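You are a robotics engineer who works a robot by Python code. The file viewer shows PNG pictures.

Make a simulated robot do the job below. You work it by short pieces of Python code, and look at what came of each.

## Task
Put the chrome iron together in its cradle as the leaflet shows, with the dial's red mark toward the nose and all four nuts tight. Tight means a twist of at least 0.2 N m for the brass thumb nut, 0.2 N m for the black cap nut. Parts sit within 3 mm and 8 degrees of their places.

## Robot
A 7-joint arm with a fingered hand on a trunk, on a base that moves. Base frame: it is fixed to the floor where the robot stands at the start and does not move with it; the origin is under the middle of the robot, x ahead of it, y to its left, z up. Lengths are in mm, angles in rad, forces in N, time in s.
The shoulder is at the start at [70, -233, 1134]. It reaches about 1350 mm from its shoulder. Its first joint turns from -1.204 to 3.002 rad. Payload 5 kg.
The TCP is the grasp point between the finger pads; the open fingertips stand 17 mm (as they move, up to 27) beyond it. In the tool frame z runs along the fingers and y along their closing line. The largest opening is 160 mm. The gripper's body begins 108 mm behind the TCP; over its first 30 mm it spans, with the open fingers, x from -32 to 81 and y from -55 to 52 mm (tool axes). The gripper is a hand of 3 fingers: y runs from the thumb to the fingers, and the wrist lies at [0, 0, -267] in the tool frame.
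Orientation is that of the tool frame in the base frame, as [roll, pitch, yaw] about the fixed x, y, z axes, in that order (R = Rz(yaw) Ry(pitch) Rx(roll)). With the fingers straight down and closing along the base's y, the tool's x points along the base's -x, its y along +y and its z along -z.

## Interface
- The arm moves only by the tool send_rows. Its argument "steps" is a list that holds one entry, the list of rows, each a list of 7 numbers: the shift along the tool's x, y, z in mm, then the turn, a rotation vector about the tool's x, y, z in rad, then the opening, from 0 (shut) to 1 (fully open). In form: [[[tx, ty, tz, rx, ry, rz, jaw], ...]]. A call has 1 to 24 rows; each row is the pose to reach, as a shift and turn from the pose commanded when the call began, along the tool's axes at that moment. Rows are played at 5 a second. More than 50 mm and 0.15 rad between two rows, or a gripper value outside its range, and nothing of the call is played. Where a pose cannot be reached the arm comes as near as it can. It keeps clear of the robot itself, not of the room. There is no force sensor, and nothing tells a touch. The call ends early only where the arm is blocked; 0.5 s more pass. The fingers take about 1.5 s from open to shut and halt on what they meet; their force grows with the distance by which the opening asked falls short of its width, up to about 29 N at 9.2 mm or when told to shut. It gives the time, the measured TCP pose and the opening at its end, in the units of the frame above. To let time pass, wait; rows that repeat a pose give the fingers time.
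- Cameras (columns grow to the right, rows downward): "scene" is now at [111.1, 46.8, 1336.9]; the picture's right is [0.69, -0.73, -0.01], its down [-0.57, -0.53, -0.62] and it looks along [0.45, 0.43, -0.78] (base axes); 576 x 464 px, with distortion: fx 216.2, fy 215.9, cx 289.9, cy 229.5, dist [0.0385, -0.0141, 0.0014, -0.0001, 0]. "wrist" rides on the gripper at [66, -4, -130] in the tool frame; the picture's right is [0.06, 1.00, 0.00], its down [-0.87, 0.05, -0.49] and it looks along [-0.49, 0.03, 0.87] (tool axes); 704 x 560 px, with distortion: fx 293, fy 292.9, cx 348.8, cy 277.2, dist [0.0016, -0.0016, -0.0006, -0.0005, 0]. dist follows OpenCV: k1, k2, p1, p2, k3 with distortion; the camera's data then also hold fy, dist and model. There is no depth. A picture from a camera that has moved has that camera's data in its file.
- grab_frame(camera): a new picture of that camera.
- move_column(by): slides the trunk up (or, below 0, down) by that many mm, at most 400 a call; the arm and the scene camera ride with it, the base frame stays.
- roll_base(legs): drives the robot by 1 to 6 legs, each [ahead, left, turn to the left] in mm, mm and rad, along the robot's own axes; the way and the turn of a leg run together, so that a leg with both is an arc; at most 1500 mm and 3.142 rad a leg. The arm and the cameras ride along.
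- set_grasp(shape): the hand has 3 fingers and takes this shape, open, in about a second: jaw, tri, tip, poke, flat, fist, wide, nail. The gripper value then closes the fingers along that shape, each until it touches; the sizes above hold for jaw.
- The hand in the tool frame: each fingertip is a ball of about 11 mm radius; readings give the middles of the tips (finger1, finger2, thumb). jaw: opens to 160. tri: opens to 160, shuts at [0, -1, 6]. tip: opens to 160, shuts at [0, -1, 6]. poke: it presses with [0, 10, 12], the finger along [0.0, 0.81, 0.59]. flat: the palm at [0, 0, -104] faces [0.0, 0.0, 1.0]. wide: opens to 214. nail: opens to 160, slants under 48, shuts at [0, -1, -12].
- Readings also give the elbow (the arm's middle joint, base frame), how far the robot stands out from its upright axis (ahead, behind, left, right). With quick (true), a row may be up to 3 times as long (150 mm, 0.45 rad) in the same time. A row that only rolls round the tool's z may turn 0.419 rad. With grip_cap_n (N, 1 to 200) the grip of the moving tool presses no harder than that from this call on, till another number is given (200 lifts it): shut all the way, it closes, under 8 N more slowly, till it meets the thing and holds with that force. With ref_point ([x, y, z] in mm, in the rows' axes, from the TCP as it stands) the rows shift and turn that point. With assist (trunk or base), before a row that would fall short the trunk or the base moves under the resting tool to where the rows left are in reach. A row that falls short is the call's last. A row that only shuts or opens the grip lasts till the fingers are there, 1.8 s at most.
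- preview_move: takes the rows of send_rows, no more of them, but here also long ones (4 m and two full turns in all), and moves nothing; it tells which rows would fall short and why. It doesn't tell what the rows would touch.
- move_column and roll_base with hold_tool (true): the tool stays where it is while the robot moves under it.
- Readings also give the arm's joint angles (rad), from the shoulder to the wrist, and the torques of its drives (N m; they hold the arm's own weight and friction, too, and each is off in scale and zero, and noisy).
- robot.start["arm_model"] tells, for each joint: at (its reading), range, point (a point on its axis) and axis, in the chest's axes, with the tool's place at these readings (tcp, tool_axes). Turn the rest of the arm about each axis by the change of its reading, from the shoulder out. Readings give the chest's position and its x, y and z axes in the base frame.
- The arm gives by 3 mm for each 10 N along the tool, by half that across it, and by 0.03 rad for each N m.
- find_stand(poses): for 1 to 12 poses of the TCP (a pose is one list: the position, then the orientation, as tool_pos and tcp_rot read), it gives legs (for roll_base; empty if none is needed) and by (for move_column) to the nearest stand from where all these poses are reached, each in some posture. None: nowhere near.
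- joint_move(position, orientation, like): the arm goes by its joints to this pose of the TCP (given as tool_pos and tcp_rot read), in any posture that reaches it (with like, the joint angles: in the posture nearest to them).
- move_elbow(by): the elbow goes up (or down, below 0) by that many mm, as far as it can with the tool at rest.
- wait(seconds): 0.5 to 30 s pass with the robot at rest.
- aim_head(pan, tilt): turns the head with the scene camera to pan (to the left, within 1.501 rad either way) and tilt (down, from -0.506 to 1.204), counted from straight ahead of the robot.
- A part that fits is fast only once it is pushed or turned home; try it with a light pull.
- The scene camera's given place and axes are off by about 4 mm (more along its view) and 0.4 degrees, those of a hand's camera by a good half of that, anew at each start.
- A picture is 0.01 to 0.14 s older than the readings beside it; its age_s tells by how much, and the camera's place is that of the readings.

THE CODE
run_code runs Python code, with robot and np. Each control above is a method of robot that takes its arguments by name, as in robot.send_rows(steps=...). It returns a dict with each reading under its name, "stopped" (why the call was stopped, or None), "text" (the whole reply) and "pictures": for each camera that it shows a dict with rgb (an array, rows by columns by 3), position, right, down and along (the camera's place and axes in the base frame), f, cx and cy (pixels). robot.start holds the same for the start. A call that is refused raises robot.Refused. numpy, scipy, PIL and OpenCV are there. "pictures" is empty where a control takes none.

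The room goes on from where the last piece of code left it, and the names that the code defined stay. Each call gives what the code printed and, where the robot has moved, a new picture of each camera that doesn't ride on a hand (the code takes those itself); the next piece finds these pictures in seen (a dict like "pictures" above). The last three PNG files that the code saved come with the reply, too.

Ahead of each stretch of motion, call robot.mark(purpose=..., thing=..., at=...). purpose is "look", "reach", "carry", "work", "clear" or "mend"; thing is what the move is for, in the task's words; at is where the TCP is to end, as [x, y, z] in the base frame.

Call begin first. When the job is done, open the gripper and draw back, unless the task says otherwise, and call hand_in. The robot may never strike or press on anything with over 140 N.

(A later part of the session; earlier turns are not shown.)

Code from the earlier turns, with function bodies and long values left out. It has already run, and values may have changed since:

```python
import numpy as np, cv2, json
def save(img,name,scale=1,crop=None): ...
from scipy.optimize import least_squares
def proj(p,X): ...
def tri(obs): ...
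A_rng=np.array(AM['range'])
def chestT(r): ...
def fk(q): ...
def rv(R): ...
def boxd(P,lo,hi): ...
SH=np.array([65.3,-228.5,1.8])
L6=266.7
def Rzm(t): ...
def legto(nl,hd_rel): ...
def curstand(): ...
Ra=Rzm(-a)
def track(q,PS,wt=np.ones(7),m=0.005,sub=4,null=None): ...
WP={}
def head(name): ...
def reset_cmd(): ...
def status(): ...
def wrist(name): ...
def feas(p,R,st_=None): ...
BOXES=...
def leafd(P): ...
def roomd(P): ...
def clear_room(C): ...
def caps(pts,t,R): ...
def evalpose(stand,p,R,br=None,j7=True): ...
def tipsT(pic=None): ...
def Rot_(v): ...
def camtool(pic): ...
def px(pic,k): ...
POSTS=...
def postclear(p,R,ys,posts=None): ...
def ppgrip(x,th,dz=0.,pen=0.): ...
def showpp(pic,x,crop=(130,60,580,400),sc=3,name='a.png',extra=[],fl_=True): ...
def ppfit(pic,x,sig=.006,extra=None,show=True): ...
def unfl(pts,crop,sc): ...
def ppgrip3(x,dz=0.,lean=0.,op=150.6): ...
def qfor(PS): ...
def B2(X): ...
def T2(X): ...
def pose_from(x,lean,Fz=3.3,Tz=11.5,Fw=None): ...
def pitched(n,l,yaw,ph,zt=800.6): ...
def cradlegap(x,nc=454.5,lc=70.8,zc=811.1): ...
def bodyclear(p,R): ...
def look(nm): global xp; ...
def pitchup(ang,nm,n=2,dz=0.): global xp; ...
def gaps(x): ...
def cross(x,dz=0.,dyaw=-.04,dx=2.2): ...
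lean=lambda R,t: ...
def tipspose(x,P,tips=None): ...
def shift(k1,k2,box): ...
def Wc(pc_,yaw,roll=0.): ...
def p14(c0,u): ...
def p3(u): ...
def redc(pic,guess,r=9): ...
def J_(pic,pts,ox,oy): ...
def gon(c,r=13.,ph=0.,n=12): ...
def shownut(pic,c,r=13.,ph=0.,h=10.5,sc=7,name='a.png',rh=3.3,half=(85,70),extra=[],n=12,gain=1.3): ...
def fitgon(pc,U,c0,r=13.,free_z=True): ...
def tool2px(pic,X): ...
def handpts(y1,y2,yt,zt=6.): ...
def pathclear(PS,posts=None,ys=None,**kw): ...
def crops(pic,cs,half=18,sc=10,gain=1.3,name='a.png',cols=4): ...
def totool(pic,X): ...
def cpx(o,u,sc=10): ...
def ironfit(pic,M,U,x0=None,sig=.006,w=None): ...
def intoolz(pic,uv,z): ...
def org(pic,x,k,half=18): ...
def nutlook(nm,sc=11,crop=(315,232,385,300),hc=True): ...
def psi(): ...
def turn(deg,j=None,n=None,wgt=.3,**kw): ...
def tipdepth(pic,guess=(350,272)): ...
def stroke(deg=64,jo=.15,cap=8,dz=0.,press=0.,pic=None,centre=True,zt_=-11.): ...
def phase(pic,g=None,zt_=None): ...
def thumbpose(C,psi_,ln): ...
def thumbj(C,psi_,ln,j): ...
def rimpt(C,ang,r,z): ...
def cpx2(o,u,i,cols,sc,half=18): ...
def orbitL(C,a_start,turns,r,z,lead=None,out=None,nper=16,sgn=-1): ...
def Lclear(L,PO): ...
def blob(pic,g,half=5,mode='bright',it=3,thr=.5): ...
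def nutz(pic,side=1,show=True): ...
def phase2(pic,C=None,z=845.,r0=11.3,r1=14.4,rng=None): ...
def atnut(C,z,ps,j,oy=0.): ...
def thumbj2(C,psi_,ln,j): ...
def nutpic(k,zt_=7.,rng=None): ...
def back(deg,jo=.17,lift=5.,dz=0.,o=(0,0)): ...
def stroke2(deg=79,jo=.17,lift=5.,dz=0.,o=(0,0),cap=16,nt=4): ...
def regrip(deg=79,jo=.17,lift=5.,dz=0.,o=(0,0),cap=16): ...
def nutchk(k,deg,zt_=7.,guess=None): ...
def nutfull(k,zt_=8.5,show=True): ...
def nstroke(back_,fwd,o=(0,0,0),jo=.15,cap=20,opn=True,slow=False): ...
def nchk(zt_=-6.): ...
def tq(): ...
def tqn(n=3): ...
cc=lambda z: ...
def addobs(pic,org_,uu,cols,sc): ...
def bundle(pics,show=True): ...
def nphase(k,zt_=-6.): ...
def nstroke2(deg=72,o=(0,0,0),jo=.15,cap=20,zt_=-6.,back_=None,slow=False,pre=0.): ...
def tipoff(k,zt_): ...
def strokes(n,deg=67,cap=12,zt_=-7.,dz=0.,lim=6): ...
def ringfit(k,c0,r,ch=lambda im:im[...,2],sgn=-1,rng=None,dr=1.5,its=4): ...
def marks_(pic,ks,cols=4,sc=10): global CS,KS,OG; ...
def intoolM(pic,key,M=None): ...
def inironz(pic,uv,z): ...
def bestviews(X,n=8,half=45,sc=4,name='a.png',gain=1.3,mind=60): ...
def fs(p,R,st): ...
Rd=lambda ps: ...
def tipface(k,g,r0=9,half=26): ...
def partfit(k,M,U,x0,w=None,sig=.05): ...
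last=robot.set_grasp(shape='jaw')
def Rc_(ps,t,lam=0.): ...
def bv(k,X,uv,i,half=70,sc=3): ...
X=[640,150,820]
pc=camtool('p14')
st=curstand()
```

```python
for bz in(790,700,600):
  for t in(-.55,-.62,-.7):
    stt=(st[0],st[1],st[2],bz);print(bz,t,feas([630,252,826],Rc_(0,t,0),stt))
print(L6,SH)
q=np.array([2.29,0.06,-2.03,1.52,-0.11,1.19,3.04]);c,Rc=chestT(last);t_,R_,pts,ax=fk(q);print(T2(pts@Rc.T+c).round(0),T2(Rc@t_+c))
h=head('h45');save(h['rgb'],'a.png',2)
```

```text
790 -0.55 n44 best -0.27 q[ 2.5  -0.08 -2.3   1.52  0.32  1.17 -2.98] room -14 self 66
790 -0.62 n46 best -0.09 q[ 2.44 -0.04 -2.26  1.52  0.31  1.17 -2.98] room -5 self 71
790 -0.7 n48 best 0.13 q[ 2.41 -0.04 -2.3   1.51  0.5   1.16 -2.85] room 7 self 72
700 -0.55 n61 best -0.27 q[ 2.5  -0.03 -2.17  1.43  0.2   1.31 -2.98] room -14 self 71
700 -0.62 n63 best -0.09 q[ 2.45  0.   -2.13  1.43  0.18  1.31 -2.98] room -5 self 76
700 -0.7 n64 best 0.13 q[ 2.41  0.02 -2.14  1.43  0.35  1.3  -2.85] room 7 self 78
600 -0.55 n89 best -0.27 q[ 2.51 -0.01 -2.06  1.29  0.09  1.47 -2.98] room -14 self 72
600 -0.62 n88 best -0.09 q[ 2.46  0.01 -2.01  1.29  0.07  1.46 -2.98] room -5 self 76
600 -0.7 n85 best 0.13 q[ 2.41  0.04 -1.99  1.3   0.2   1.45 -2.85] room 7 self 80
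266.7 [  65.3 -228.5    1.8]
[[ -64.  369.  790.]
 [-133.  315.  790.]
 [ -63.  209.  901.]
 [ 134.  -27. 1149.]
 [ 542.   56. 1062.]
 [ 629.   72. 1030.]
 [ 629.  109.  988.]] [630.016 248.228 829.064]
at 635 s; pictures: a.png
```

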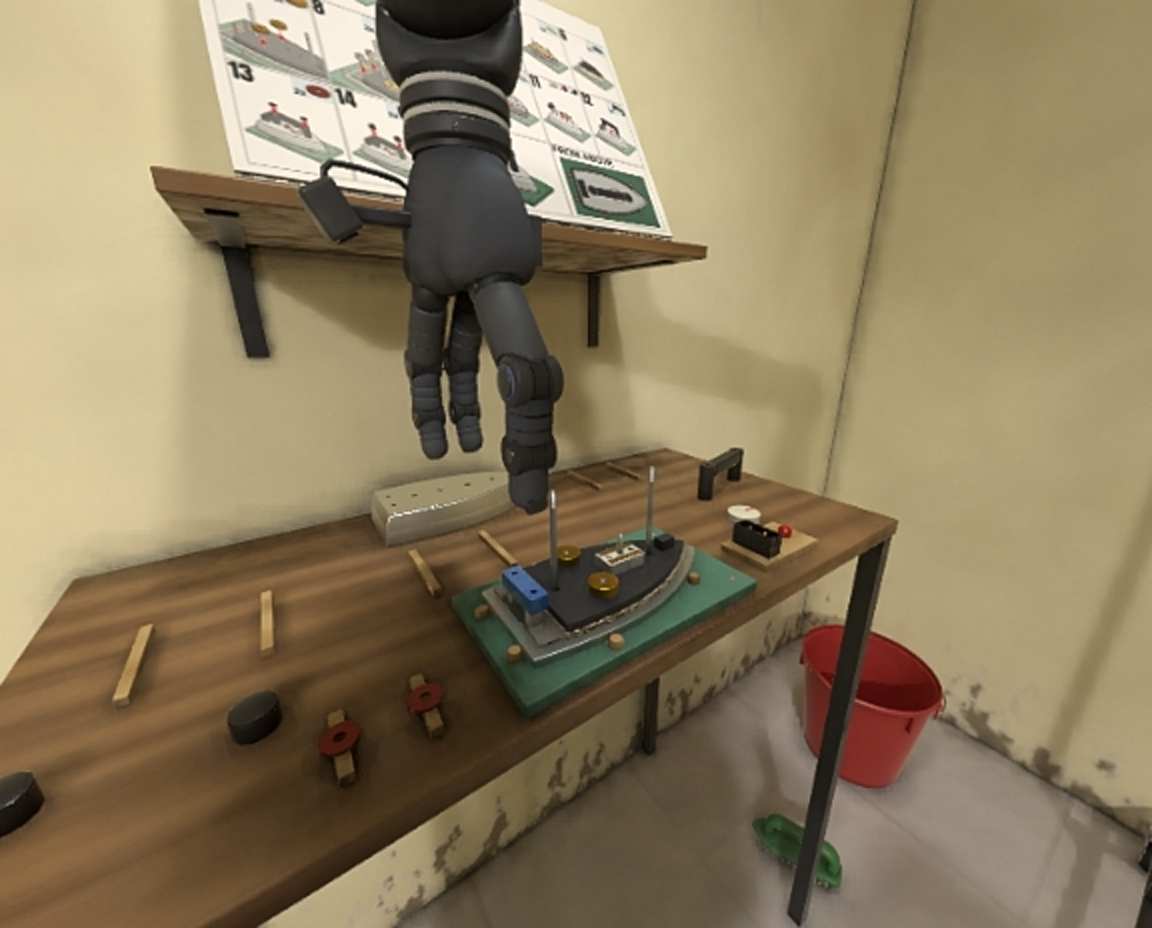

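```python
C=caps(pts,t_,R_);X=T2(C[:,:3]@Rc.T+c);d=roomd(X)-C[:,3];i=d.argmin();print(i,X[i],d[i],leafd(X[i:i+1]),[boxd(X[i:i+1],*b) for b in BOXES])
```

```text
41 [ 629.372   72.346 1029.576] 7.34640081443343 [46.346] [array([94.424]), array([349.04]), array([130.773]), array([348.589]), array([129.565])]
at 635 s; pictures: none, as the robot has not moved
```

```python
_leafd0=leafd
def leafd(P): return np.maximum(_leafd0(P),1139-P[...,2])
for bz in(790,700,620):
  for t in(-.4,-.48,-.55,-.62):
    stt=(st[0],st[1],st[2],bz)
    Q,m,cr,cs,E=evalpose(stt,[630,252,823],Rc_(0,t,0),0,j7=False);sc=np.minimum(m*100,cr);i=sc.argmax();k=(Q[:,6]>0)&(Q[:,6]<2.95);i2=np.where(k)[0][sc[k].argmax()] if k.any() else i
    print(bz,t,'best',Q[i].round(2),'room %.0f'%cr[i],'elbow',E[i].round(0),'| j7<2.95:',Q[i2].round(2),'room %.0f'%cr[i2],E[i2].round(0))
```

```text
790 -0.4 best [ 2.61 -0.17 -2.39  1.53  0.39  1.15 -2.96] room -31 elbow [ 150.  151. 1250.] | j7<2.95: [ 2.5  -0.07 -2.13  1.53 -0.24  1.16  2.93] room -38 [ 142.   84. 1225.]
790 -0.48 best [ 2.6  -0.2  -2.5   1.5   0.71  1.12 -2.75] room -18 elbow [ 165.  154. 1242.] | j7<2.95: [ 2.44 -0.04 -2.1   1.53 -0.25  1.16  2.93] room -30 [ 141.   50. 1206.]
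790 -0.55 best [ 2.53 -0.12 -2.39  1.51  0.53  1.15 -2.85] room -7 elbow [ 154.  102. 1227.] | j7<2.95: [ 2.39 -0.   -2.06  1.53 -0.25  1.17  2.93] room -21 [ 140.   23. 1188.]
790 -0.62 best [ 2.49 -0.1  -2.39  1.5   0.61  1.14 -2.8 ] room 5 elbow [ 156.   81. 1214.] | j7<2.95: [ 2.33  0.03 -2.02  1.53 -0.26  1.17  2.93] room -9 [ 140.   -4. 1167.]
700 -0.4 best [ 2.65 -0.2  -2.47  1.37  0.84  1.26 -2.57] room -8 elbow [ 148.  172. 1168.] | j7<2.95: [ 2.55 -0.06 -2.09  1.43 -0.28  1.3   2.93] room -24 [ 123.  100. 1155.]
700 -0.48 best [ 2.59 -0.14 -2.4   1.39  0.74  1.27 -2.62] room 5 elbow [ 141.  131. 1158.] | j7<2.95: [ 2.49 -0.03 -2.05  1.43 -0.3   1.3   2.93] room -15 [ 123.   67. 1137.]
700 -0.55 best [ 2.55 -0.12 -2.38  1.38  0.8   1.26 -2.57] room 17 elbow [ 144.  108. 1146.] | j7<2.95: [ 2.44  0.   -2.    1.43 -0.32  1.3   2.93] room -6 [ 124.   39. 1119.]
700 -0.62 best [ 2.48 -0.04 -2.26  1.41  0.56  1.28 -2.72] room 29 elbow [ 132.   62. 1130.] | j7<2.95: [ 2.38  0.03 -1.96  1.43 -0.33  1.3   2.93] room 5 [ 125.   12. 1100.]
620 -0.4 best [ 2.61 -0.13 -2.33  1.25  0.81  1.43 -2.46] room 16 elbow [ 136.  137. 1083.] | j7<2.95: [ 2.6  -0.08 -2.08  1.31 -0.3   1.44  2.93] room -10 [ 115.  120. 1088.]
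620 -0.48 best [ 2.56 -0.08 -2.24  1.28  0.6   1.43 -2.62] room 25 elbow [ 125.  103. 1075.] | j7<2.95: [ 2.54 -0.04 -2.02  1.31 -0.33  1.44  2.93] room -2 [ 117.   88. 1072.]
620 -0.55 best [ 2.52 -0.04 -2.17  1.3   0.48  1.43 -2.7 ] room 35 elbow [ 121.   74. 1063.] | j7<2.95: [ 2.49 -0.01 -1.97  1.31 -0.35  1.43  2.93] room 6 [ 118.   61. 1057.]
620 -0.62 best [ 2.46  0.01 -2.08  1.32  0.26  1.43 -2.85] room 41 elbow [ 116.   44. 1048.] | j7<2.95: [ 2.43  0.02 -1.92  1.31 -0.38  1.42  2.93] room 15 [ 120.   34. 1039.]
at 635 s; pictures: none, as the robot has not moved
```

```python
res=[]
for bl in(506,600,700,800):
  for hd in(-.3,-.6,-.91):
    for bz in(620,700,790):
      for t in(-.62,-.52,.45,.55,.65):
        stt=(7,bl,hd,bz);R_=Rc_(0,t,0)
        v=fs([630,252,823],R_,stt)
        if v>.1: res.append((round(min(v,fs([383,208,842],R_,stt),fs([383,208,965],R_,stt)),2),round(v,2),bl,hd,bz,t))
res.sort(reverse=True)
print([tuple(map(float,r)) for r in res if r[5]>0][:15]);print([tuple(map(float,r)) for r in res if r[5]<0][:15])
```

```text
[(0.06, 0.11, 800.0, -0.91, 700.0, 0.65)]
[(0.4, 0.4, 506.0, -0.91, 700.0, -0.62), (0.39, 0.42, 506.0, -0.91, 620.0, -0.62), (0.34, 0.4, 600.0, -0.91, 700.0, -0.62), (0.34, 0.37, 506.0, -0.91, 620.0, -0.52), (0.31, 0.44, 600.0, -0.91, 620.0, -0.62), (0.29, 0.38, 600.0, -0.91, 620.0, -0.52), (0.29, 0.33, 700.0, -0.91, 700.0, -0.62), (0.27, 0.31, 600.0, -0.6, 620.0, -0.62), (0.24, 0.24, 600.0, -0.91, 700.0, -0.52), (0.23, 0.39, 506.0, -0.6, 620.0, -0.62), (0.23, 0.23, 506.0, -0.6, 700.0, -0.62), (0.22, 0.22, 506.0, -0.91, 700.0, -0.52), (0.21, 0.31, 700.0, -0.91, 620.0, -0.52), (0.21, 0.22, 800.0, -0.91, 790.0, -0.62), (0.21, 0.21, 700.0, -0.91, 790.0, -0.62)]
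at 635 s; pictures: none, as the robot has not moved
```

```python
TG={'drag0':([650,300,848],Rot_(np.array([0,-.6,0]))@Rd(90)),'drag1':([628,560,848],Rot_(np.array([0,-.45,0]))@Rd(90)),'grip':([627,508,821],Rc_(0,.1)),'gripL':([600,508,860],Rc_(0,.1)),'ironH':([383,208,965],Rc_(0,.1)),'iron':([383,208,838],Rc_(0,.1)),
    'dial':([414.5,-53,801],Rd(0)),'lamp':([355,-36,830],Rd(0)),'handle':([505,-120,860],Rot_(np.array([0,-.3,0]))@Rd(90)),'handleH':([383,200,995],Rd(0)),'rearH':([383,252,950],Rd(0)),'wash':([358,419,810],Rd(90)),'cap2':([415,567,801],Rd(0))}
print(list(TG));res=[]
for bl in(540,580,620,660):
    for hd in(-.5,-.6,-.7,-.8,-.91):
        for bz in(790,850):
            v=[fs(p_,R_,(7,bl,hd,bz)) for p_,R_ in TG.values()];res.append((round(min(v),2),bl,hd,bz,np.round(v,2)))
res.sort(key=lambda r:-r[0])
for r in res[:10]:print(*r)
```

```text
['drag0', 'drag1', 'grip', 'gripL', 'ironH', 'iron', 'dial', 'lamp', 'handle', 'handleH', 'rearH', 'wash', 'cap2']
0.18 660 -0.8 850 [0.31 0.34 0.18 0.22 0.2  0.36 0.22 0.2  0.36 0.2  0.26 0.26 0.39]
0.16 580 -0.7 850 [0.29 0.3  0.16 0.21 0.18 0.33 0.23 0.2  0.33 0.18 0.26 0.22 0.36]
0.15 620 -0.7 850 [0.29 0.36 0.21 0.25 0.15 0.29 0.2  0.17 0.32 0.17 0.21 0.21 0.38]
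0.15 660 -0.7 850 [0.29 0.41 0.26 0.29 0.18 0.32 0.17 0.17 0.32 0.15 0.22 0.21 0.35]
0.13 540 -0.6 850 [0.28 0.31 0.18 0.23 0.15 0.26 0.21 0.16 0.32 0.13 0.25 0.19 0.36]
0.13 620 -0.8 850 [0.3  0.29 0.13 0.18 0.19 0.32 0.26 0.22 0.37 0.19 0.25 0.26 0.36]
0.13 660 -0.8 790 [0.35 0.36 0.18 0.21 0.15 0.28 0.19 0.18 0.32 0.13 0.19 0.32 0.41]
0.12 540 -0.7 850 [0.29 0.24 0.12 0.16 0.2  0.3  0.24 0.26 0.37 0.17 0.26 0.23 0.3 ]
0.12 620 -0.8 790 [0.34 0.31 0.13 0.17 0.14 0.29 0.21 0.19 0.33 0.12 0.18 0.32 0.39]
0.11 580 -0.6 850 [0.28 0.37 0.24 0.28 0.14 0.26 0.18 0.11 0.28 0.12 0.2  0.18 0.37]
at 635 s; pictures: none, as the robot has not moved
```

```python
import inspect
print(status())
```

```text
t 635.1 tcp [393.6 303.7 957.9] z [ 0.001 -0.003 -1.   ] y [ 1.    -0.005  0.001] meas-cmd [ 0.9 -0.9 -0.3] [-1.   0.2  0.2] open 110.8 
   q [2.721, 0.131, -1.632, 1.852, -1.21, 1.105, 2.571] tq [25.55, 13.11, 9.75, -12.51, -0.18, -0.14, -0.05] clear 75 
None
at 635 s; pictures: none, as the robot has not moved
```

```python
print(list(WP.keys()))
print(POSTS)
from PIL import Image
h=head('k0')
Image.fromarray(WP['leaf']['rgb']).resize((1408,1120),Image.LANCZOS).save('leaf.png')
Image.fromarray(WP['k0']['rgb']).resize((1152,928),Image.LANCZOS).save('k0.png')
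```

```text
['w1', 'w2', 'h2', 'leaf', 's1', 's2', 's3', 'g1', 'g1b', 'g2', 'h', 'g3', 'g4', 'g5', 'g6', 'g7', 'g8', 'g9', 'h3', 'g10', 'g11', 'g12', 'g13', 'k1', 'k2', 'h4', 'k3', 'h5', 'k4', 'h6', 'k5', 'h7', 'a1', 'h20', 'a2', 'a3', 'a4', 'a5', 'h8', 'a5b', 'a6', 'h9', 'a7', 'h10', 'a8', 'a9', 'a10', 'h11', 'a11', 'a12', 'h12', 'a13', 'a14', 'a15', 'a16', 'a17', 'a18', 'a19', 'a20', 'a21', 'a22', 'e1', 'e2', 'e3', 'e4', 'e5', 'e6', 'e7', 'e8', 'e9', 'm1', 'm2', 'm3', 'm4', 'm5', 'm6', 'm7', 'm8', 'm9', 'm10', 'm11', 'm12', 'm13', 'm14', 'm15', 'm16', 'm17', 'm18', 'm19', 'm20', 'm21', 'm22', 'p1', 'p2', 'p3', 'p4', 'p5', 'p6', 'p7', 'p8', 'p9', 'p10', 'p11', 'p12', 'p13', 'p14', 'p15', 'p16', 'p17', 'p18', 'p19', 'p20', 'p21', 'p22', 'p23', 'p24', 'p25', 'p26', 'p27', 'p28', 'p29', 'p30', 'p31', 'p32', 'p33', 'p34', 'n1', 'n2', 'n3', 'n4', 'n5', 'n6', 'n7', 'n8', 'n9', 'n10', 'n11', 'n12', 'n13', 'n14', 'n15', 'n16', 'n17', 'n18', 'n19', 'n20', 'n21', 'n22', 'n23', 'n24', 'n25', 'n26', 'n27', 'n28', 'n29', 'n30', 'n31', 'n32', 'h32', 'o1', 'o2', 'o3', 'o4_0', 'o4_1', 'o4_2', 'o4_3', 'o4_4', 'h33', 'o5', 'o6', 'o7', 'o8', 'o9', 'o10', 'h34', 'o11', 'o12', 'o13', 'o14', 'o15', 's0', 's4', 's5', 's6', 's7', 's8', 's9', 's10', 's11', 's12', 's13', 's14', 's15', 's16', 's17', 's18', 's19', 's20', 's21', 's22', 's23a', 's23b', 's24', 's25', 's26_0', 's26_1', 's27', 't1', 'h40', 't2', 't3', 't4', 't5', 't6', 's30a', 's30b', 's31a', 's31b', 's32a', 's32b', 's33a', 's33b', 's34a', 's34b', 's35a', 's35b', 's36a', 's36b', 's37a', 's37b', 's38a', 's38b', 's39a', 's39b', 's40a', 's40b', 's41a', 's41b', 's42a', 's42b', 's43a', 's43b', 's44a', 's44b', 's45a', 's45b', 's46a', 's46b', 's47a', 's47b', 's48a', 's48b', 's49a', 's49b', 's50a', 's50b', 's51a', 's51b', 's52a', 's52b', 's53',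 's54', 's55', 's56', 's57', 's58', 's59', 'b1', 'b2', 'b3', 'b4', 'b5', 'b6', 'b7', 'h41', 'b8', 'b9', 'b10', 'b11', 'b12', 'h42', 'c1', 'c2', 'c3', 'c4', 'c5', 'c6', 'c7', 'c8', 'c9', 'c10', 'c11', 'c12', 'c13', 'c14', 'h43', 'h44', 'h45']
{'rear': (383.1, 252.2, 921.3, 3), 'front': (382.9, 146, 921.3, 3), 'sfar': (411.4, 222.5, 844.5, 13), 'snear': (355.5, 222.5, 844.5, 13), 'tfar': (399.5, 280, 847.5, 2), 'tnear': (367.7, 280, 847.5, 2), 'hpost1': (504, -73, 853, 12), 'hpost2': (525, -170, 853, 12), 'pin1': (383, 195, 840.5, 2.2), 'pin2': (383, 169, 840.5, 2.2), 'thermo': (383, 184, 864, 3)}
at 635 s; pictures: leaf.png, k0.png
```

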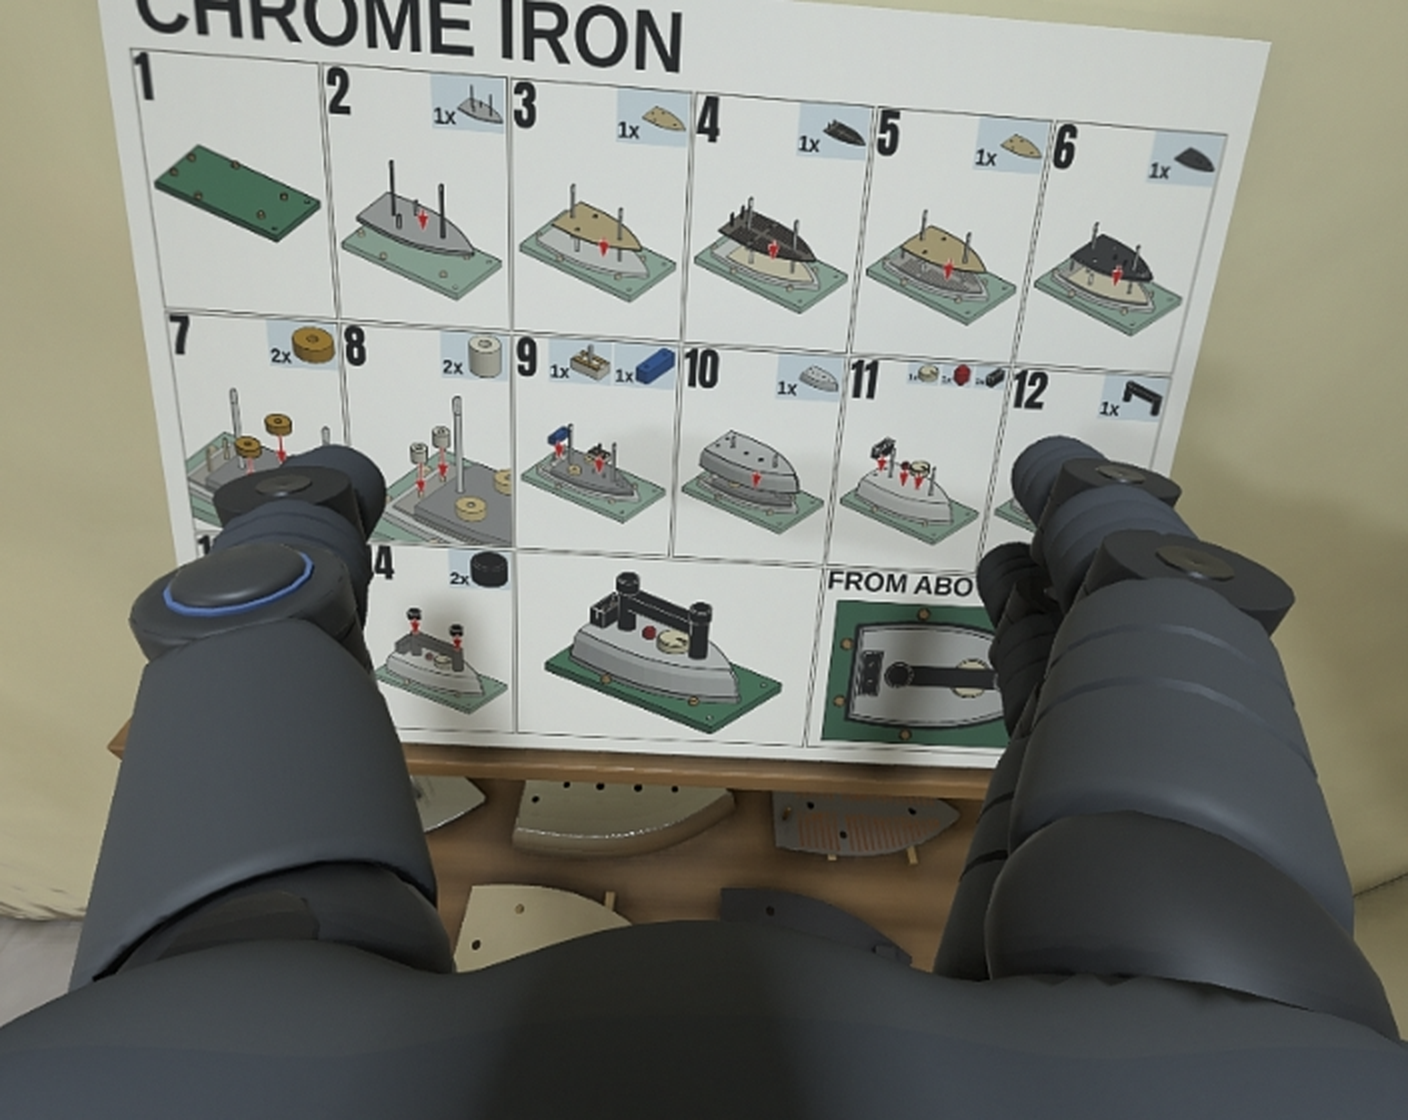

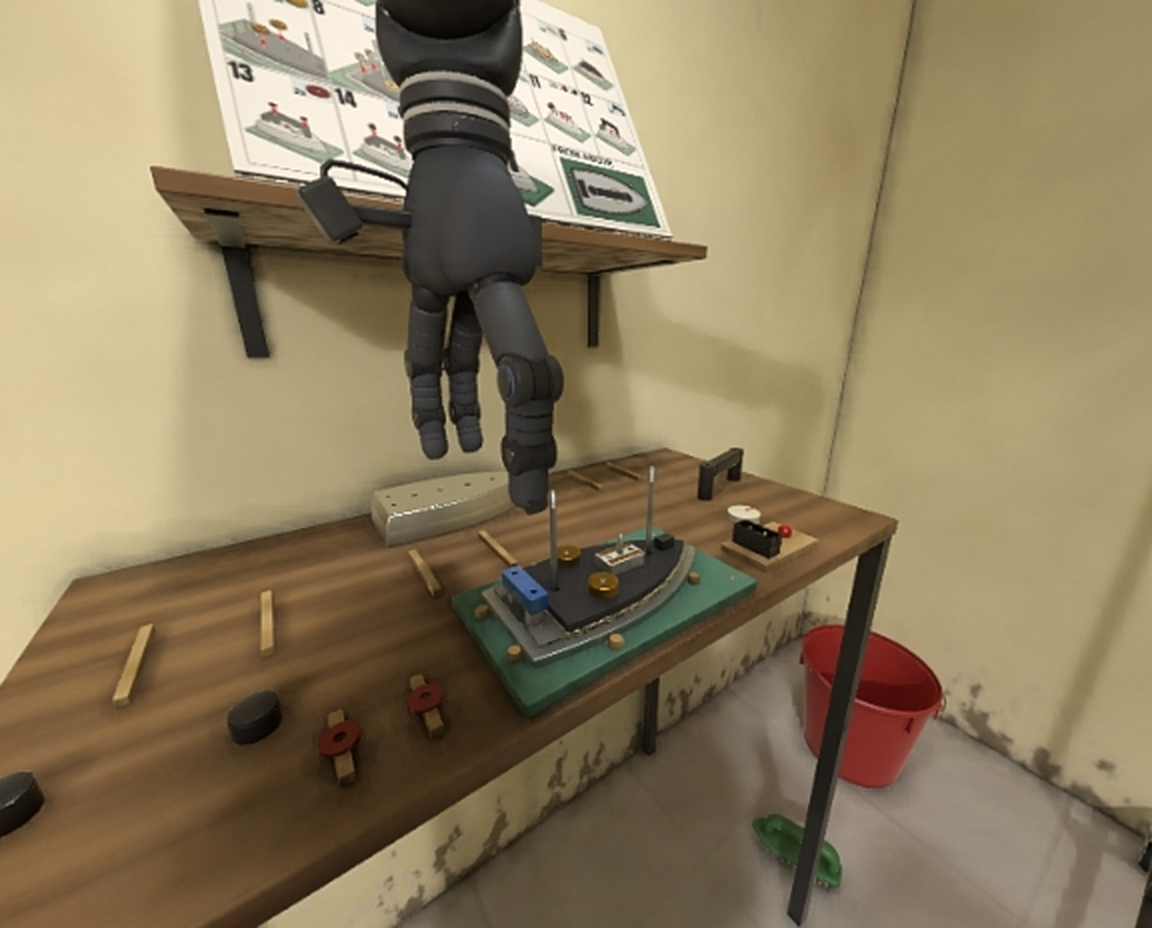

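```python
for k in ['p%d'%i for i in range(1,35)]:
    p=WP[k];Rt=Ra.T@p['tR'];print(k,T2(p['tp']).round(1),'z',Rt[:,2].round(2),'y',Rt[:,1].round(2),'tips',tipsT(k).round(0).tolist())
print(BOXES)
```

```text
p1 [513.7  70.9 855.7] z [ 0.64 -0.06 -0.76] y [0.11 0.99 0.01] tips [[517.0, 161.0, 842.0], [539.0, 158.0, 863.0], [507.0, -21.0, 851.0]]
p2 [529.3  71.6 826.7] z [ 0.64 -0.05 -0.76] y [0.1  0.99 0.01] tips [[531.0, 162.0, 813.0], [554.0, 159.0, 834.0], [524.0, -21.0, 822.0]]
p3 [527.7  71.3 824.1] z [ 0.64 -0.06 -0.76] y [0.1  0.99 0.02] tips [[530.0, 156.0, 811.0], [552.0, 151.0, 830.0], [522.0, -14.0, 818.0]]
p4 [527.9  71.5 823.6] z [ 0.65 -0.05 -0.76] y [0.1  0.99 0.02] tips [[530.0, 156.0, 810.0], [552.0, 151.0, 830.0], [523.0, -14.0, 818.0]]
p5 [529.9  70.  825.6] z [ 0.65 -0.05 -0.76] y [0.1  0.99 0.02] tips [[531.0, 155.0, 813.0], [555.0, 139.0, 830.0], [525.0, -12.0, 820.0]]
p6 [530.   69.6 832.6] z [ 0.64 -0.06 -0.76] y [0.1  0.99 0.01] tips [[531.0, 146.0, 818.0], [554.0, 144.0, 837.0], [526.0, -10.0, 827.0]]
p7 [532.1  71.9 824.3] z [ 0.31 -0.06 -0.95] y [ 0.12  0.99 -0.02] tips [[531.0, 162.0, 812.0], [559.0, 160.0, 822.0], [523.0, -19.0, 822.0]]
p8 [533.2  71.4 824.1] z [ 0.31 -0.05 -0.95] y [ 0.13  0.99 -0.01] tips [[531.0, 155.0, 812.0], [559.0, 145.0, 821.0], [524.0, -13.0, 820.0]]
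p9 [532.1  73.6 832.1] z [ 0.31 -0.15 -0.94] y [ 0.12  0.99 -0.12] tips [[530.0, 155.0, 812.0], [558.0, 151.0, 822.0], [524.0, -8.0, 837.0]]
p10 [533.2  70.8 823.1] z [ 0.31 -0.06 -0.95] y [ 0.12  0.99 -0.02] tips [[533.0, 162.0, 811.0], [560.0, 159.0, 821.0], [523.0, -21.0, 820.0]]
p11 [533.5  70.  822.1] z [ 0.32 -0.04 -0.95] y [ 0.12  0.99 -0.  ] tips [[531.0, 155.0, 811.0], [560.0, 146.0, 819.0], [525.0, -14.0, 817.0]]
p12 [533.3  69.5 822.3] z [ 0.31 -0.04 -0.95] y [ 0.12  0.99 -0.  ] tips [[531.0, 153.0, 811.0], [559.0, 140.0, 819.0], [524.0, -13.0, 818.0]]
p13 [532.6  70.7 823.9] z [ 0.32 -0.05 -0.95] y [ 0.12  0.99 -0.02] tips [[530.0, 154.0, 812.0], [558.0, 141.0, 820.0], [523.0, -12.0, 820.0]]
p14 [534.6  73.1 826.2] z [ 0.32 -0.08 -0.95] y [ 0.12  0.99 -0.04] tips [[532.0, 156.0, 812.0], [560.0, 144.0, 820.0], [526.0, -9.0, 825.0]]
p15 [492.9  63.9 839.3] z [ 0.24 -0.29 -0.93] y [ 0.42  0.89 -0.17] tips [[514.0, 135.0, 816.0], [539.0, 125.0, 826.0], [461.0, -7.0, 847.0]]
p16 [505.4  64.2 821.9] z [ 0.3  -0.13 -0.95] y [ 0.33  0.94 -0.02] tips [[525.0, 154.0, 809.0], [550.0, 144.0, 819.0], [476.0, -24.0, 820.0]]
p17 [504.4  63.1 825.4] z [ 0.3  -0.12 -0.95] y [ 0.33  0.94 -0.02] tips [[522.0, 149.0, 812.0], [548.0, 135.0, 821.0], [479.0, -17.0, 820.0]]
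p18 [489.3   9.9 823.2] z [ 0.28 -0.16 -0.95] y [ 0.43  0.9  -0.03] tips [[517.0, 94.0, 811.0], [539.0, 74.0, 818.0], [456.0, -64.0, 820.0]]
p19 [485.2  20.9 841. ] z [ 0.08 -0.01 -1.  ] y [ 0.91 -0.4   0.07] tips [[534.0, 16.0, 839.0], [523.0, -12.0, 838.0], [442.0, 40.0, 833.0]]
p20 [485.3  21.2 841.2] z [ 0.07 -0.   -1.  ] y [ 0.92 -0.4   0.07] tips [[534.0, 16.0, 839.0], [523.0, -11.0, 838.0], [442.0, 41.0, 833.0]]
p21 [489.9  21.6 825.5] z [ 0.01 -0.01 -1.  ] y [ 0.93 -0.37  0.01] tips [[539.0, 18.0, 820.0], [528.0, -10.0, 820.0], [446.0, 40.0, 820.0]]
p22 [490.8  22.6 824.4] z [ 0.01 -0.01 -1.  ] y [ 0.93 -0.38  0.01] tips [[536.0, 20.0, 819.0], [523.0, -7.0, 819.0], [451.0, 39.0, 819.0]]
p23 [490.8  22.6 824.4] z [ 0.01 -0.01 -1.  ] y [ 0.93 -0.38  0.01] tips [[536.0, 20.0, 819.0], [523.0, -7.0, 819.0], [451.0, 39.0, 819.0]]
p24 [489.7  22.2 827.1] z [ 0.01 -0.01 -1.  ] y [ 0.93 -0.37  0.02] tips [[535.0, 20.0, 822.0], [522.0, -8.0, 822.0], [450.0, 38.0, 822.0]]
p25 [489.5  22.1 827.1] z [ 0.01 -0.01 -1.  ] y [ 0.93 -0.37  0.02] tips [[535.0, 20.0, 822.0], [522.0, -8.0, 822.0], [450.0, 38.0, 822.0]]
p26 [486.   17.4 824.7] z [ 0.01 -0.01 -1.  ] y [ 0.93 -0.37  0.02] tips [[535.0, 14.0, 820.0], [524.0, -14.0, 820.0], [441.0, 35.0, 819.0]]
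p27 [487.9  18.1 824.3] z [ 0.   -0.01 -1.  ] y [ 0.93 -0.37  0.01] tips [[534.0, 16.0, 819.0], [519.0, -11.0, 818.0], [449.0, 34.0, 819.0]]
p28 [487.8  18.1 824.3] z [ 0.   -0.01 -1.  ] y [ 0.93 -0.37  0.01] tips [[534.0, 16.0, 819.0], [519.0, -11.0, 818.0], [449.0, 34.0, 819.0]]
p29 [489.1  16.5 838.4] z [ 0.03 -0.01 -1.  ] y [ 0.93 -0.37  0.04] tips [[535.0, 14.0, 834.0], [521.0, -12.0, 833.0], [450.0, 32.0, 832.0]]
p30 [385.  194.  953.6] z [-0.   -0.01 -1.  ] y [ 1.   -0.02 -0.  ] tips [[428.0, 208.0, 947.0], [424.0, 178.0, 947.0], [343.0, 195.0, 949.0]]
p31 [386.4 191.9 928.9] z [-0.   -0.01 -1.  ] y [ 1.   -0.02 -0.  ] tips [[430.0, 206.0, 923.0], [426.0, 176.0, 922.0], [344.0, 193.0, 925.0]]
p32 [386.3 193.  851.8] z [ 0.   -0.02 -1.  ] y [ 1.   -0.02  0.  ] tips [[430.0, 207.0, 844.0], [426.0, 177.0, 845.0], [344.0, 194.0, 847.0]]
p33 [385.9 192.5 847.4] z [-0.   -0.01 -1.  ] y [ 1.   -0.02 -0.  ] tips [[403.0, 207.0, 846.0], [400.0, 177.0, 847.0], [375.0, 192.0, 850.0]]
p34 [386.8 191.7 873.1] z [ 0.   -0.01 -1.  ] y [ 1.   -0.02  0.  ] tips [[437.0, 206.0, 867.0], [437.0, 175.0, 867.0], [335.0, 192.0, 868.0]]
[(array([ 521.,  -66., 1124.]), array([ 730.,  455., 1139.])), (array([ 540.,  410., 1118.]), array([ 730.,  438., 1125.])), (array([ 540.,  -50., 1118.]), array([ 730.,  -24., 1125.])), (array([ 716.,  410., 1005.]), array([ 730.,  438., 1125.])), (array([ 716.,  -50., 1005.]), array([ 730.,  -24., 1125.]))]
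at 635 s; pictures: none, as the robot has not moved
```

```python
def simseq(stand,WPS,q0=None,show=True,n=8):
    bn,bl,hd,bz=stand;Rc=Rzm(-hd);c=np.array([bn,bl,bz]);q=np.array(last['joint angles']) if q0 is None else q0.copy()
    t,R,_,_=fk(q);pp,Rp=Rc@t+c,Rc@R;res=[]
    if show:print('start',pp.round(0))
    for p,R in WPS:
        p=np.array(p,float);w_=rv(Rp.T@R);PS=[(Rc.T@(pp+(p-pp)*u-c),Rc.T@Rp@Rot_(w_*u)) for u in np.linspace(0,1,n+1)[1:]]
        Qs=track(q,PS,sub=2);err=max(np.linalg.norm(fk(x)[0]-y[0]) for x,y in zip(Qs,PS));cl=[]
        for x in Qs:
            t,Rr,pts,ax=fk(x);C=caps(pts,t,Rr);C[:,:3]=C[:,:3]@Rc.T+c;cl.append(clear_room(C))
        m=np.minimum(Qs-A_rng[:,0],A_rng[:,1]-Qs).min();q=Qs[-1];pp,Rp=p,R;res.append((err,min(cl),m))
        if show:print(p.round(0),'err %.1f clear %.0f (end %.0f) margin %.2f'%(err,min(cl),cl[-1],m),q.round(2))
    return np.array(res),q
def thumbat(C,R,j): return np.array(C,float)-R@np.array([0,-(12+80*j),5.3])
print(A_rng.T)
for lam,t in [(.4,.55),(.5,.5)]:
  Rg=Rc_(90,t,lam);j=.08
  for st in [(7,580,-.7,850),(7,599,-.6,790),(7,599,-.7,820)]:
    print(lam,t,st)
    S=[((520,400,930),Rc_(60,t*.7,lam*.9)),(thumbat((645,335,875),Rg,j),Rg),(thumbat((652.5,328,848.8),Rg,j),Rg),(thumbat((630,420,848.8),Rg,j),Rg),(thumbat((629,583,848.8),Rg,j),Rg),((625,560,900),Rc_(45,.3,.2)),((629,510,880),Rc_(0,.1,0)),((629,508,824),Rc_(0,.1,0)),((560,508,900),Rc_(0,.1,0)),((440,450,960),Rc_(0,.1,0)),((384,210,960),Rc_(0,.1,0)),((384,210,841),Rc_(0,.1,0))]
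    simseq(st,S)
```

```text
[[-1.152 -0.401 -2.566  0.035 -1.466 -2.007 -3.002]
 [ 2.967  2.566  2.566  2.513  1.466  2.007  3.002]]
0.4 0.55 (7, 580, -0.7, 850)
start [ 426.  472. 1020.]
[520. 400. 930.] err 0.0 clear 22 (end 37) margin 0.14 [ 2.83 -0.   -1.83  2.02 -1.07  0.59  1.92]
[647. 353. 870.] err 0.0 clear 4 (end 19) margin 0.14 [ 2.78 -0.25 -2.05  1.83 -1.01  0.47  1.37]
[654. 346. 844.] err 0.0 clear 20 (end 30) margin 0.14 [ 2.74 -0.26 -2.07  1.84 -1.    0.43  1.39]
[632. 438. 844.] err 0.0 clear 39 (end 73) margin 0.07 [ 2.8  -0.33 -1.94  1.83 -1.04  0.5   1.48]
[631. 601. 844.] err 25.0 clear 73 (end 86) margin 0.00 [ 2.57 -0.4  -1.57  1.69 -1.46  0.39  1.45]
[625. 560. 900.] err 20.3 clear 73 (end 73) margin 0.00 [ 2.54 -0.32 -1.59  1.54 -1.46  0.63  1.95]
[629. 510. 880.] err 0.0 clear 37 (end 37) margin 0.00 [ 2.4  -0.23 -1.64  1.48 -1.46  0.78  2.57]
[629. 508. 824.] err 0.0 clear -3 (end -3) margin 0.01 [ 2.33 -0.23 -1.65  1.55 -1.41  0.7   2.66]
[560. 508. 900.] err 0.0 clear 6 (end 39) margin 0.01 [ 2.43 -0.14 -1.56  1.65 -1.46  0.79  2.68]
[440. 450. 960.] err 0.0 clear 13 (end 31) margin 0.01 [ 2.53  0.09 -1.49  1.89 -1.46  0.91  2.73]
[384. 210. 960.] err 0.0 clear 37 (end 84) margin 0.00 [ 2.62  0.42 -1.81  2.   -1.46  0.88  2.35]
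[384. 210. 841.] err 0.0 clear 88 (end 99) margin 0.02 [ 2.47  0.45 -1.81  2.17 -1.33  0.7   2.56]
0.4 0.55 (7, 599, -0.6, 790)
start [435. 533. 960.]
[520. 400. 930.] err 0.0 clear 37 (end 37) margin 0.08 [ 2.89  0.09 -1.91  1.98 -1.13  0.68  1.83]
[647. 353. 870.] err 0.0 clear 4 (end 19) margin 0.09 [ 2.81 -0.15 -2.12  1.82 -1.06  0.53  1.29]
[654. 346. 844.] err 0.0 clear 21 (end 33) margin 0.16 [ 2.78 -0.16 -2.13  1.84 -1.05  0.48  1.31]
[632. 438. 844.] err 0.0 clear 41 (end 73) margin 0.14 [ 2.83 -0.23 -2.02  1.83 -1.09  0.56  1.41]
[631. 601. 844.] err 0.0 clear 73 (end 88) margin 0.01 [ 2.71 -0.4  -1.71  1.6  -1.46  0.56  1.36]
[625. 560. 900.] err 0.0 clear 73 (end 73) margin 0.00 [ 2.62 -0.22 -1.7   1.53 -1.46  0.74  1.89]
[629. 510. 880.] err 0.0 clear 37 (end 37) margin 0.01 [ 2.5  -0.14 -1.75  1.47 -1.46  0.89  2.51]
[629. 508. 824.] err 0.0 clear -0 (end -0) margin 0.01 [ 2.42 -0.12 -1.73  1.56 -1.4   0.8   2.62]
[560. 508. 900.] err 0.0 clear 9 (end 39) margin 0.00 [ 2.54 -0.04 -1.67  1.63 -1.46  0.91  2.61]
[440. 450. 960.] err 0.0 clear 13 (end 31) margin 0.00 [ 2.68  0.17 -1.66  1.84 -1.46  1.04  2.61]
[384. 210. 960.] err 0.0 clear 37 (end 84) margin 0.00 [ 2.82  0.44 -2.05  1.94 -1.46  1.    2.21]
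[384. 210. 841.] err 0.0 clear 88 (end 99) margin 0.03 [ 2.68  0.51 -1.99  2.14 -1.3   0.83  2.47]
0.4 0.55 (7, 599, -0.7, 820)
start [426. 491. 990.]
[520. 400. 930.] err 0.0 clear 32 (end 37) margin 0.11 [ 2.86  0.03 -1.86  1.99 -1.07  0.63  1.85]
[647. 353. 870.] err 0.0 clear 4 (end 19) margin 0.12 [ 2.8  -0.22 -2.07  1.81 -1.01  0.49  1.31]
[654. 346. 844.] err 0.0 clear 21 (end 32) margin 0.17 [ 2.76 -0.23 -2.09  1.82 -1.    0.45  1.33]
[632. 438. 844.] err 0.0 clear 40 (end 73) margin 0.10 [ 2.82 -0.3  -1.96  1.82 -1.04  0.53  1.43]
[631. 601. 844.] err 14.4 clear 73 (end 84) margin 0.00 [ 2.63 -0.4  -1.59  1.65 -1.46  0.44  1.4 ]
[625. 560. 900.] err 10.4 clear 73 (end 73) margin 0.00 [ 2.58 -0.29 -1.62  1.52 -1.46  0.67  1.9 ]
[629. 510. 880.] err 0.0 clear 37 (end 37) margin 0.00 [ 2.45 -0.21 -1.68  1.46 -1.46  0.84  2.51]
[629. 508. 824.] err 0.0 clear 1 (end 1) margin 0.01 [ 2.38 -0.2  -1.67  1.54 -1.41  0.75  2.61]
[560. 508. 900.] err 0.0 clear 10 (end 39) margin 0.00 [ 2.48 -0.12 -1.6   1.63 -1.46  0.85  2.61]
[440. 450. 960.] err 0.0 clear 13 (end 31) margin 0.00 [ 2.6   0.11 -1.56  1.85 -1.46  0.97  2.64]
[384. 210. 960.] err 0.0 clear 37 (end 84) margin 0.00 [ 2.69  0.41 -1.9   1.94 -1.46  0.93  2.25]
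[384. 210. 841.] err 0.0 clear 88 (end 99) margin 0.03 [ 2.54  0.46 -1.88  2.13 -1.32  0.75  2.48]
0.5 0.5 (7, 580, -0.7, 850)
start [ 426.  472. 1020.]
[520. 400. 930.] err 0.0 clear 27 (end 51) margin 0.16 [ 2.81  0.05 -1.8   2.08 -1.05  0.5   1.99]
[647. 354. 871.] err 0.0 clear 4 (end 11) margin 0.16 [ 2.75 -0.18 -2.01  1.89 -1.    0.35  1.44]
[654. 347. 845.] err 0.0 clear 12 (end 21) margin 0.20 [ 2.72 -0.2  -2.03  1.9  -0.99  0.31  1.46]
[632. 439. 845.] err 0.0 clear 30 (end 66) margin 0.12 [ 2.77 -0.28 -1.91  1.9  -1.03  0.38  1.56]
[631. 602. 845.] err 15.2 clear 66 (end 77) margin 0.00 [ 2.55 -0.4  -1.54  1.72 -1.46  0.3   1.54]
[625. 560. 900.] err 11.5 clear 73 (end 73) margin 0.00 [ 2.54 -0.32 -1.59  1.54 -1.46  0.63  1.95]
[629. 510. 880.] err 0.0 clear 37 (end 37) margin 0.00 [ 2.4  -0.23 -1.64  1.48 -1.46  0.78  2.57]
[629. 508. 824.] err 0.0 clear -3 (end -3) margin 0.01 [ 2.33 -0.23 -1.65  1.55 -1.41  0.7   2.66]
[560. 508. 900.] err 0.0 clear 6 (end 39) margin 0.01 [ 2.43 -0.14 -1.56  1.65 -1.46  0.79  2.68]
[440. 450. 960.] err 0.0 clear 13 (end 31) margin 0.01 [ 2.53  0.09 -1.49  1.89 -1.46  0.91  2.73]
[384. 210. 960.] err 0.0 clear 37 (end 84) margin 0.00 [ 2.62  0.42 -1.81  2.   -1.46  0.88  2.35]
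[384. 210. 841.] err 0.0 clear 88 (end 99) margin 0.02 [ 2.47  0.45 -1.81  2.17 -1.33  0.7   2.56]
0.5 0.5 (7, 599, -0.6, 790)
start [435. 533. 960.]
[520. 400. 930.] err 0.0 clear 49 (end 51) margin 0.10 [ 2.87  0.14 -1.87  2.04 -1.11  0.58  1.9 ]
[647. 354. 871.] err 0.0 clear 4 (end 12) margin 0.11 [ 2.79 -0.08 -2.07  1.89 -1.05  0.41  1.36]
[654. 347. 845.] err 0.0 clear 13 (end 24) margin 0.18 [ 2.75 -0.09 -2.09  1.9  -1.04  0.37  1.39]
[632. 439. 845.] err 0.0 clear 32 (end 66) margin 0.16 [ 2.8  -0.17 -1.97  1.9  -1.08  0.44  1.49]
[631. 602. 845.] err 0.0 clear 66 (end 79) margin 0.03 [ 2.88 -0.37 -1.82  1.72 -1.14  0.59  1.57]
[625. 560. 900.] err 0.0 clear 73 (end 73) margin 0.05 [ 2.73 -0.23 -1.82  1.56 -1.27  0.84  1.96]
[629. 510. 880.] err 0.0 clear 37 (end 37) margin 0.07 [ 2.53 -0.14 -1.79  1.49 -1.4   0.93  2.53]
[629. 508. 824.] err 0.0 clear 5 (end 5) margin 0.07 [ 2.46 -0.12 -1.77  1.57 -1.35  0.83  2.64]
[560. 508. 900.] err 0.0 clear 13 (end 39) margin 0.05 [ 2.56 -0.04 -1.7   1.64 -1.42  0.93  2.63]
[440. 450. 960.] err 0.0 clear 13 (end 31) margin 0.00 [ 2.68  0.17 -1.66  1.84 -1.46  1.04  2.61]
[384. 210. 960.] err 0.0 clear 37 (end 84) margin 0.00 [ 2.82  0.44 -2.05  1.94 -1.46  1.    2.21]
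[384. 210. 841.] err 0.0 clear 88 (end 99) margin 0.03 [ 2.68  0.51 -1.99  2.14 -1.3   0.83  2.47]
0.5 0.5 (7, 599, -0.7, 820)
start [426. 491. 990.]
[520. 400. 930.] err 0.0 clear 36 (end 51) margin 0.13 [ 2.83  0.08 -1.82  2.05 -1.06  0.53  1.92]
[647. 354. 871.] err 0.0 clear 4 (end 11) margin 0.14 [ 2.77 -0.15 -2.03  1.88 -1.    0.38  1.38]
[654. 347. 845.] err 0.0 clear 13 (end 23) margin 0.20 [ 2.74 -0.16 -2.05  1.89 -0.99  0.34  1.4 ]
[632. 439. 845.] err 0.0 clear 31 (end 66) margin 0.16 [ 2.8  -0.24 -1.93  1.89 -1.03  0.4   1.51]
[631. 602. 845.] err 6.5 clear 66 (end 81) margin 0.00 [ 2.62 -0.4  -1.57  1.68 -1.46  0.36  1.49]
[625. 560. 900.] err 1.0 clear 73 (end 73) margin 0.00 [ 2.58 -0.29 -1.62  1.52 -1.46  0.67  1.9 ]
[629. 510. 880.] err 0.0 clear 37 (end 37) margin 0.00 [ 2.45 -0.21 -1.68  1.46 -1.46  0.84  2.51]
[629. 508. 824.] err 0.0 clear 1 (end 1) margin 0.01 [ 2.38 -0.2  -1.67  1.54 -1.41  0.75  2.61]
[560. 508. 900.] err 0.0 clear 10 (end 39) margin 0.00 [ 2.48 -0.12 -1.6   1.63 -1.46  0.85  2.61]
[440. 450. 960.] err 0.0 clear 13 (end 31) margin 0.00 [ 2.6   0.11 -1.56  1.85 -1.46  0.97  2.64]
[384. 210. 960.] err 0.0 clear 37 (end 84) margin 0.00 [ 2.69  0.41 -1.9   1.94 -1.46  0.93  2.25]
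[384. 210. 841.] err 0.0 clear 88 (end 99) margin 0.03 [ 2.54  0.46 -1.88  2.13 -1.32  0.75  2.48]
at 635 s; pictures: none, as the robot has not moved
```

```python
for st in [(7,599,-.6,790),(7,599,-.5,790),(7,599,-.7,790)]:
  for (lam,t,lam2,t2) in [(.45,.5,.5,.45)]:
    Rg=Rc_(90,t,lam);Rg2=Rc_(90,t2,lam2);j=.08;Rq=Rc_(0,.2,0.02)
    print(st)
    S=[((540,400,915),Rc_(70,t*.9,lam*1.1)),(thumbat((625,345,865),Rg,j),Rg),(thumbat((652.5,328,848.8),Rg,j),Rg),(thumbat((630,420,848.8),Rg,j),Rg),(thumbat((629,583,848.8),Rg2,j),Rg2),((620,560,900),Rc_(45,.3,.2)),((627,515,870),Rq),((629,510,824),Rq),((600,510,870),Rq),((440,450,950),Rq),((384,210,960),Rq),((384,210,841),Rq)]
    simseq(st,S)
print(bodyclear(np.array([384,210,841.]),Rc_(0,.2,0)),bodyclear(np.array([384,210,841.]),Rc_(0,.1,0)))
```

```text
(7, 599, -0.6, 790)
start [435. 533. 960.]
[540. 400. 915.] err 0.0 clear 52 (end 54) margin 0.07 [ 2.9   0.05 -1.92  2.04 -1.1   0.52  1.79]
[627. 364. 861.] err 0.0 clear 21 (end 23) margin 0.08 [ 2.81 -0.08 -2.07  1.91 -1.04  0.46  1.37]
[654. 347. 845.] err 0.0 clear 20 (end 20) margin 0.17 [ 2.76 -0.1  -2.11  1.87 -1.03  0.43  1.35]
[632. 439. 845.] err 0.0 clear 29 (end 71) margin 0.15 [ 2.81 -0.18 -1.99  1.87 -1.06  0.5   1.45]
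[631. 602. 846.] err 0.0 clear 70 (end 79) margin 0.07 [ 2.87 -0.34 -1.82  1.75 -1.09  0.58  1.58]
[620. 560. 900.] err 0.0 clear 78 (end 78) margin 0.08 [ 2.75 -0.23 -1.83  1.58 -1.25  0.85  1.97]
[627. 515. 870.] err 0.0 clear 42 (end 42) margin 0.07 [ 2.58 -0.19 -1.83  1.5  -1.4   0.91  2.55]
[629. 510. 824.] err 0.0 clear 31 (end 31) margin 0.08 [ 2.52 -0.18 -1.81  1.57 -1.35  0.83  2.64]
[600. 510. 870.] err 0.0 clear 35 (end 67) margin 0.07 [ 2.58 -0.15 -1.79  1.58 -1.39  0.89  2.6 ]
[440. 450. 950.] err 0.0 clear 28 (end 42) margin 0.00 [ 2.73  0.12 -1.69  1.87 -1.46  1.01  2.62]
[384. 210. 960.] err 0.0 clear 44 (end 87) margin 0.00 [ 2.85  0.41 -2.05  1.97 -1.46  0.94  2.24]
[384. 210. 841.] err 0.0 clear 91 (end 105) margin 0.03 [ 2.71  0.47 -2.    2.17 -1.31  0.78  2.5 ]
(7, 599, -0.5, 790)
start [439. 576. 960.]
[540. 400. 915.] err 0.0 clear 54 (end 54) margin 0.07 [ 2.9   0.1  -1.96  2.08 -1.14  0.53  1.81]
[627. 364. 861.] err 0.0 clear 21 (end 23) margin 0.08 [ 2.8  -0.02 -2.11  1.96 -1.1   0.45  1.39]
[654. 347. 845.] err 0.0 clear 19 (end 19) margin 0.18 [ 2.75 -0.03 -2.15  1.92 -1.08  0.42  1.37]
[632. 439. 845.] err 0.0 clear 28 (end 71) margin 0.18 [ 2.79 -0.12 -2.04  1.91 -1.11  0.49  1.47]
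[631. 602. 846.] err 0.0 clear 70 (end 79) margin 0.11 [ 2.83 -0.29 -1.87  1.78 -1.13  0.57  1.6 ]
[620. 560. 900.] err 0.0 clear 78 (end 78) margin 0.13 [ 2.72 -0.17 -1.87  1.62 -1.28  0.84  2.  ]
[627. 515. 870.] err 0.0 clear 42 (end 42) margin 0.06 [ 2.57 -0.11 -1.86  1.56 -1.41  0.89  2.6 ]
[629. 510. 824.] err 0.0 clear 23 (end 23) margin 0.06 [ 2.5  -0.1  -1.85  1.63 -1.37  0.82  2.68]
[600. 510. 870.] err 0.0 clear 28 (end 62) margin 0.06 [ 2.57 -0.07 -1.83  1.64 -1.41  0.88  2.65]
[440. 450. 950.] err 0.0 clear 28 (end 42) margin 0.00 [ 2.75  0.18 -1.74  1.91 -1.46  1.02  2.66]
[384. 210. 960.] err 0.0 clear 44 (end 87) margin 0.00 [ 2.92  0.46 -2.14  2.02 -1.46  0.96  2.26]
[384. 210. 841.] err 0.0 clear 91 (end 105) margin 0.03 [ 2.78  0.53 -2.1   2.22 -1.31  0.79  2.53]
(7, 599, -0.7, 790)
start [426. 491. 960.]
[540. 400. 915.] err 0.0 clear 47 (end 54) margin 0.06 [ 2.91  0.   -1.88  2.   -1.05  0.52  1.76]
[627. 364. 861.] err 0.0 clear 21 (end 23) margin 0.07 [ 2.82 -0.15 -2.03  1.87 -0.99  0.47  1.35]
[654. 347. 845.] err 0.0 clear 21 (end 21) margin 0.15 [ 2.78 -0.17 -2.07  1.83 -0.98  0.44  1.33]
[632. 439. 845.] err 0.0 clear 29 (end 71) margin 0.13 [ 2.84 -0.24 -1.95  1.83 -1.02  0.51  1.43]
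[631. 602. 846.] err 0.0 clear 70 (end 79) margin 0.02 [ 2.91 -0.38 -1.77  1.71 -1.05  0.59  1.57]
[620. 560. 900.] err 0.0 clear 78 (end 78) margin 0.03 [ 2.77 -0.29 -1.78  1.54 -1.22  0.87  1.95]
[627. 515. 870.] err 0.0 clear 42 (end 42) margin 0.08 [ 2.6  -0.27 -1.79  1.45 -1.38  0.93  2.51]
[629. 510. 824.] err 0.0 clear 39 (end 39) margin 0.09 [ 2.54 -0.26 -1.78  1.52 -1.34  0.85  2.59]
[600. 510. 870.] err 0.0 clear 43 (end 67) margin 0.08 [ 2.6  -0.22 -1.75  1.53 -1.38  0.91  2.56]
[440. 450. 950.] err 0.0 clear 28 (end 42) margin 0.00 [ 2.72  0.06 -1.63  1.83 -1.46  0.99  2.58]
[384. 210. 960.] err 0.0 clear 44 (end 87) margin 0.00 [ 2.79  0.35 -1.97  1.92 -1.46  0.93  2.21]
[384. 210. 841.] err 0.0 clear 91 (end 105) margin 0.03 [ 2.65  0.4  -1.92  2.12 -1.32  0.76  2.47]
[60.4, 21.0] [50.4, 24.0]
at 635 s; pictures: none, as the robot has not moved
```

```python
Rg=Rc_(90,.6,.42);jg=.12
robot.mark(purpose='reach',thing='chrome cover',at=B2(thumbat((652.5,328,848.8),Rg,jg)).tolist())
last=robot.roll_base(legs=[legto((7,599),-.56)]);print(last['stopped']);reset_cmd();status();print(curstand())
wrist('v1');head('h46')
save(WP['v1']['rgb'],'a.png',1.6)
```

```text
None
t 636.9 tcp [443.3 541.  957.1] z [ 0.004 -0.004 -1.   ] y [0.942 0.337 0.003] meas-cmd [0. 0. 0.] [0. 0. 0.] open 110.8 
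   q [2.721, 0.131, -1.632, 1.854, -1.21, 1.103, 2.571] tq [25.15, 12.82, 10.75, -14.63, 0.01, -0.15, -0.06] clear 79 
(np.float64(11.920853845754689), np.float64(596.5428595194047), np.float64(-0.559120355337825), np.float64(790.1))
at 637 s; pictures: scene, a.png
```

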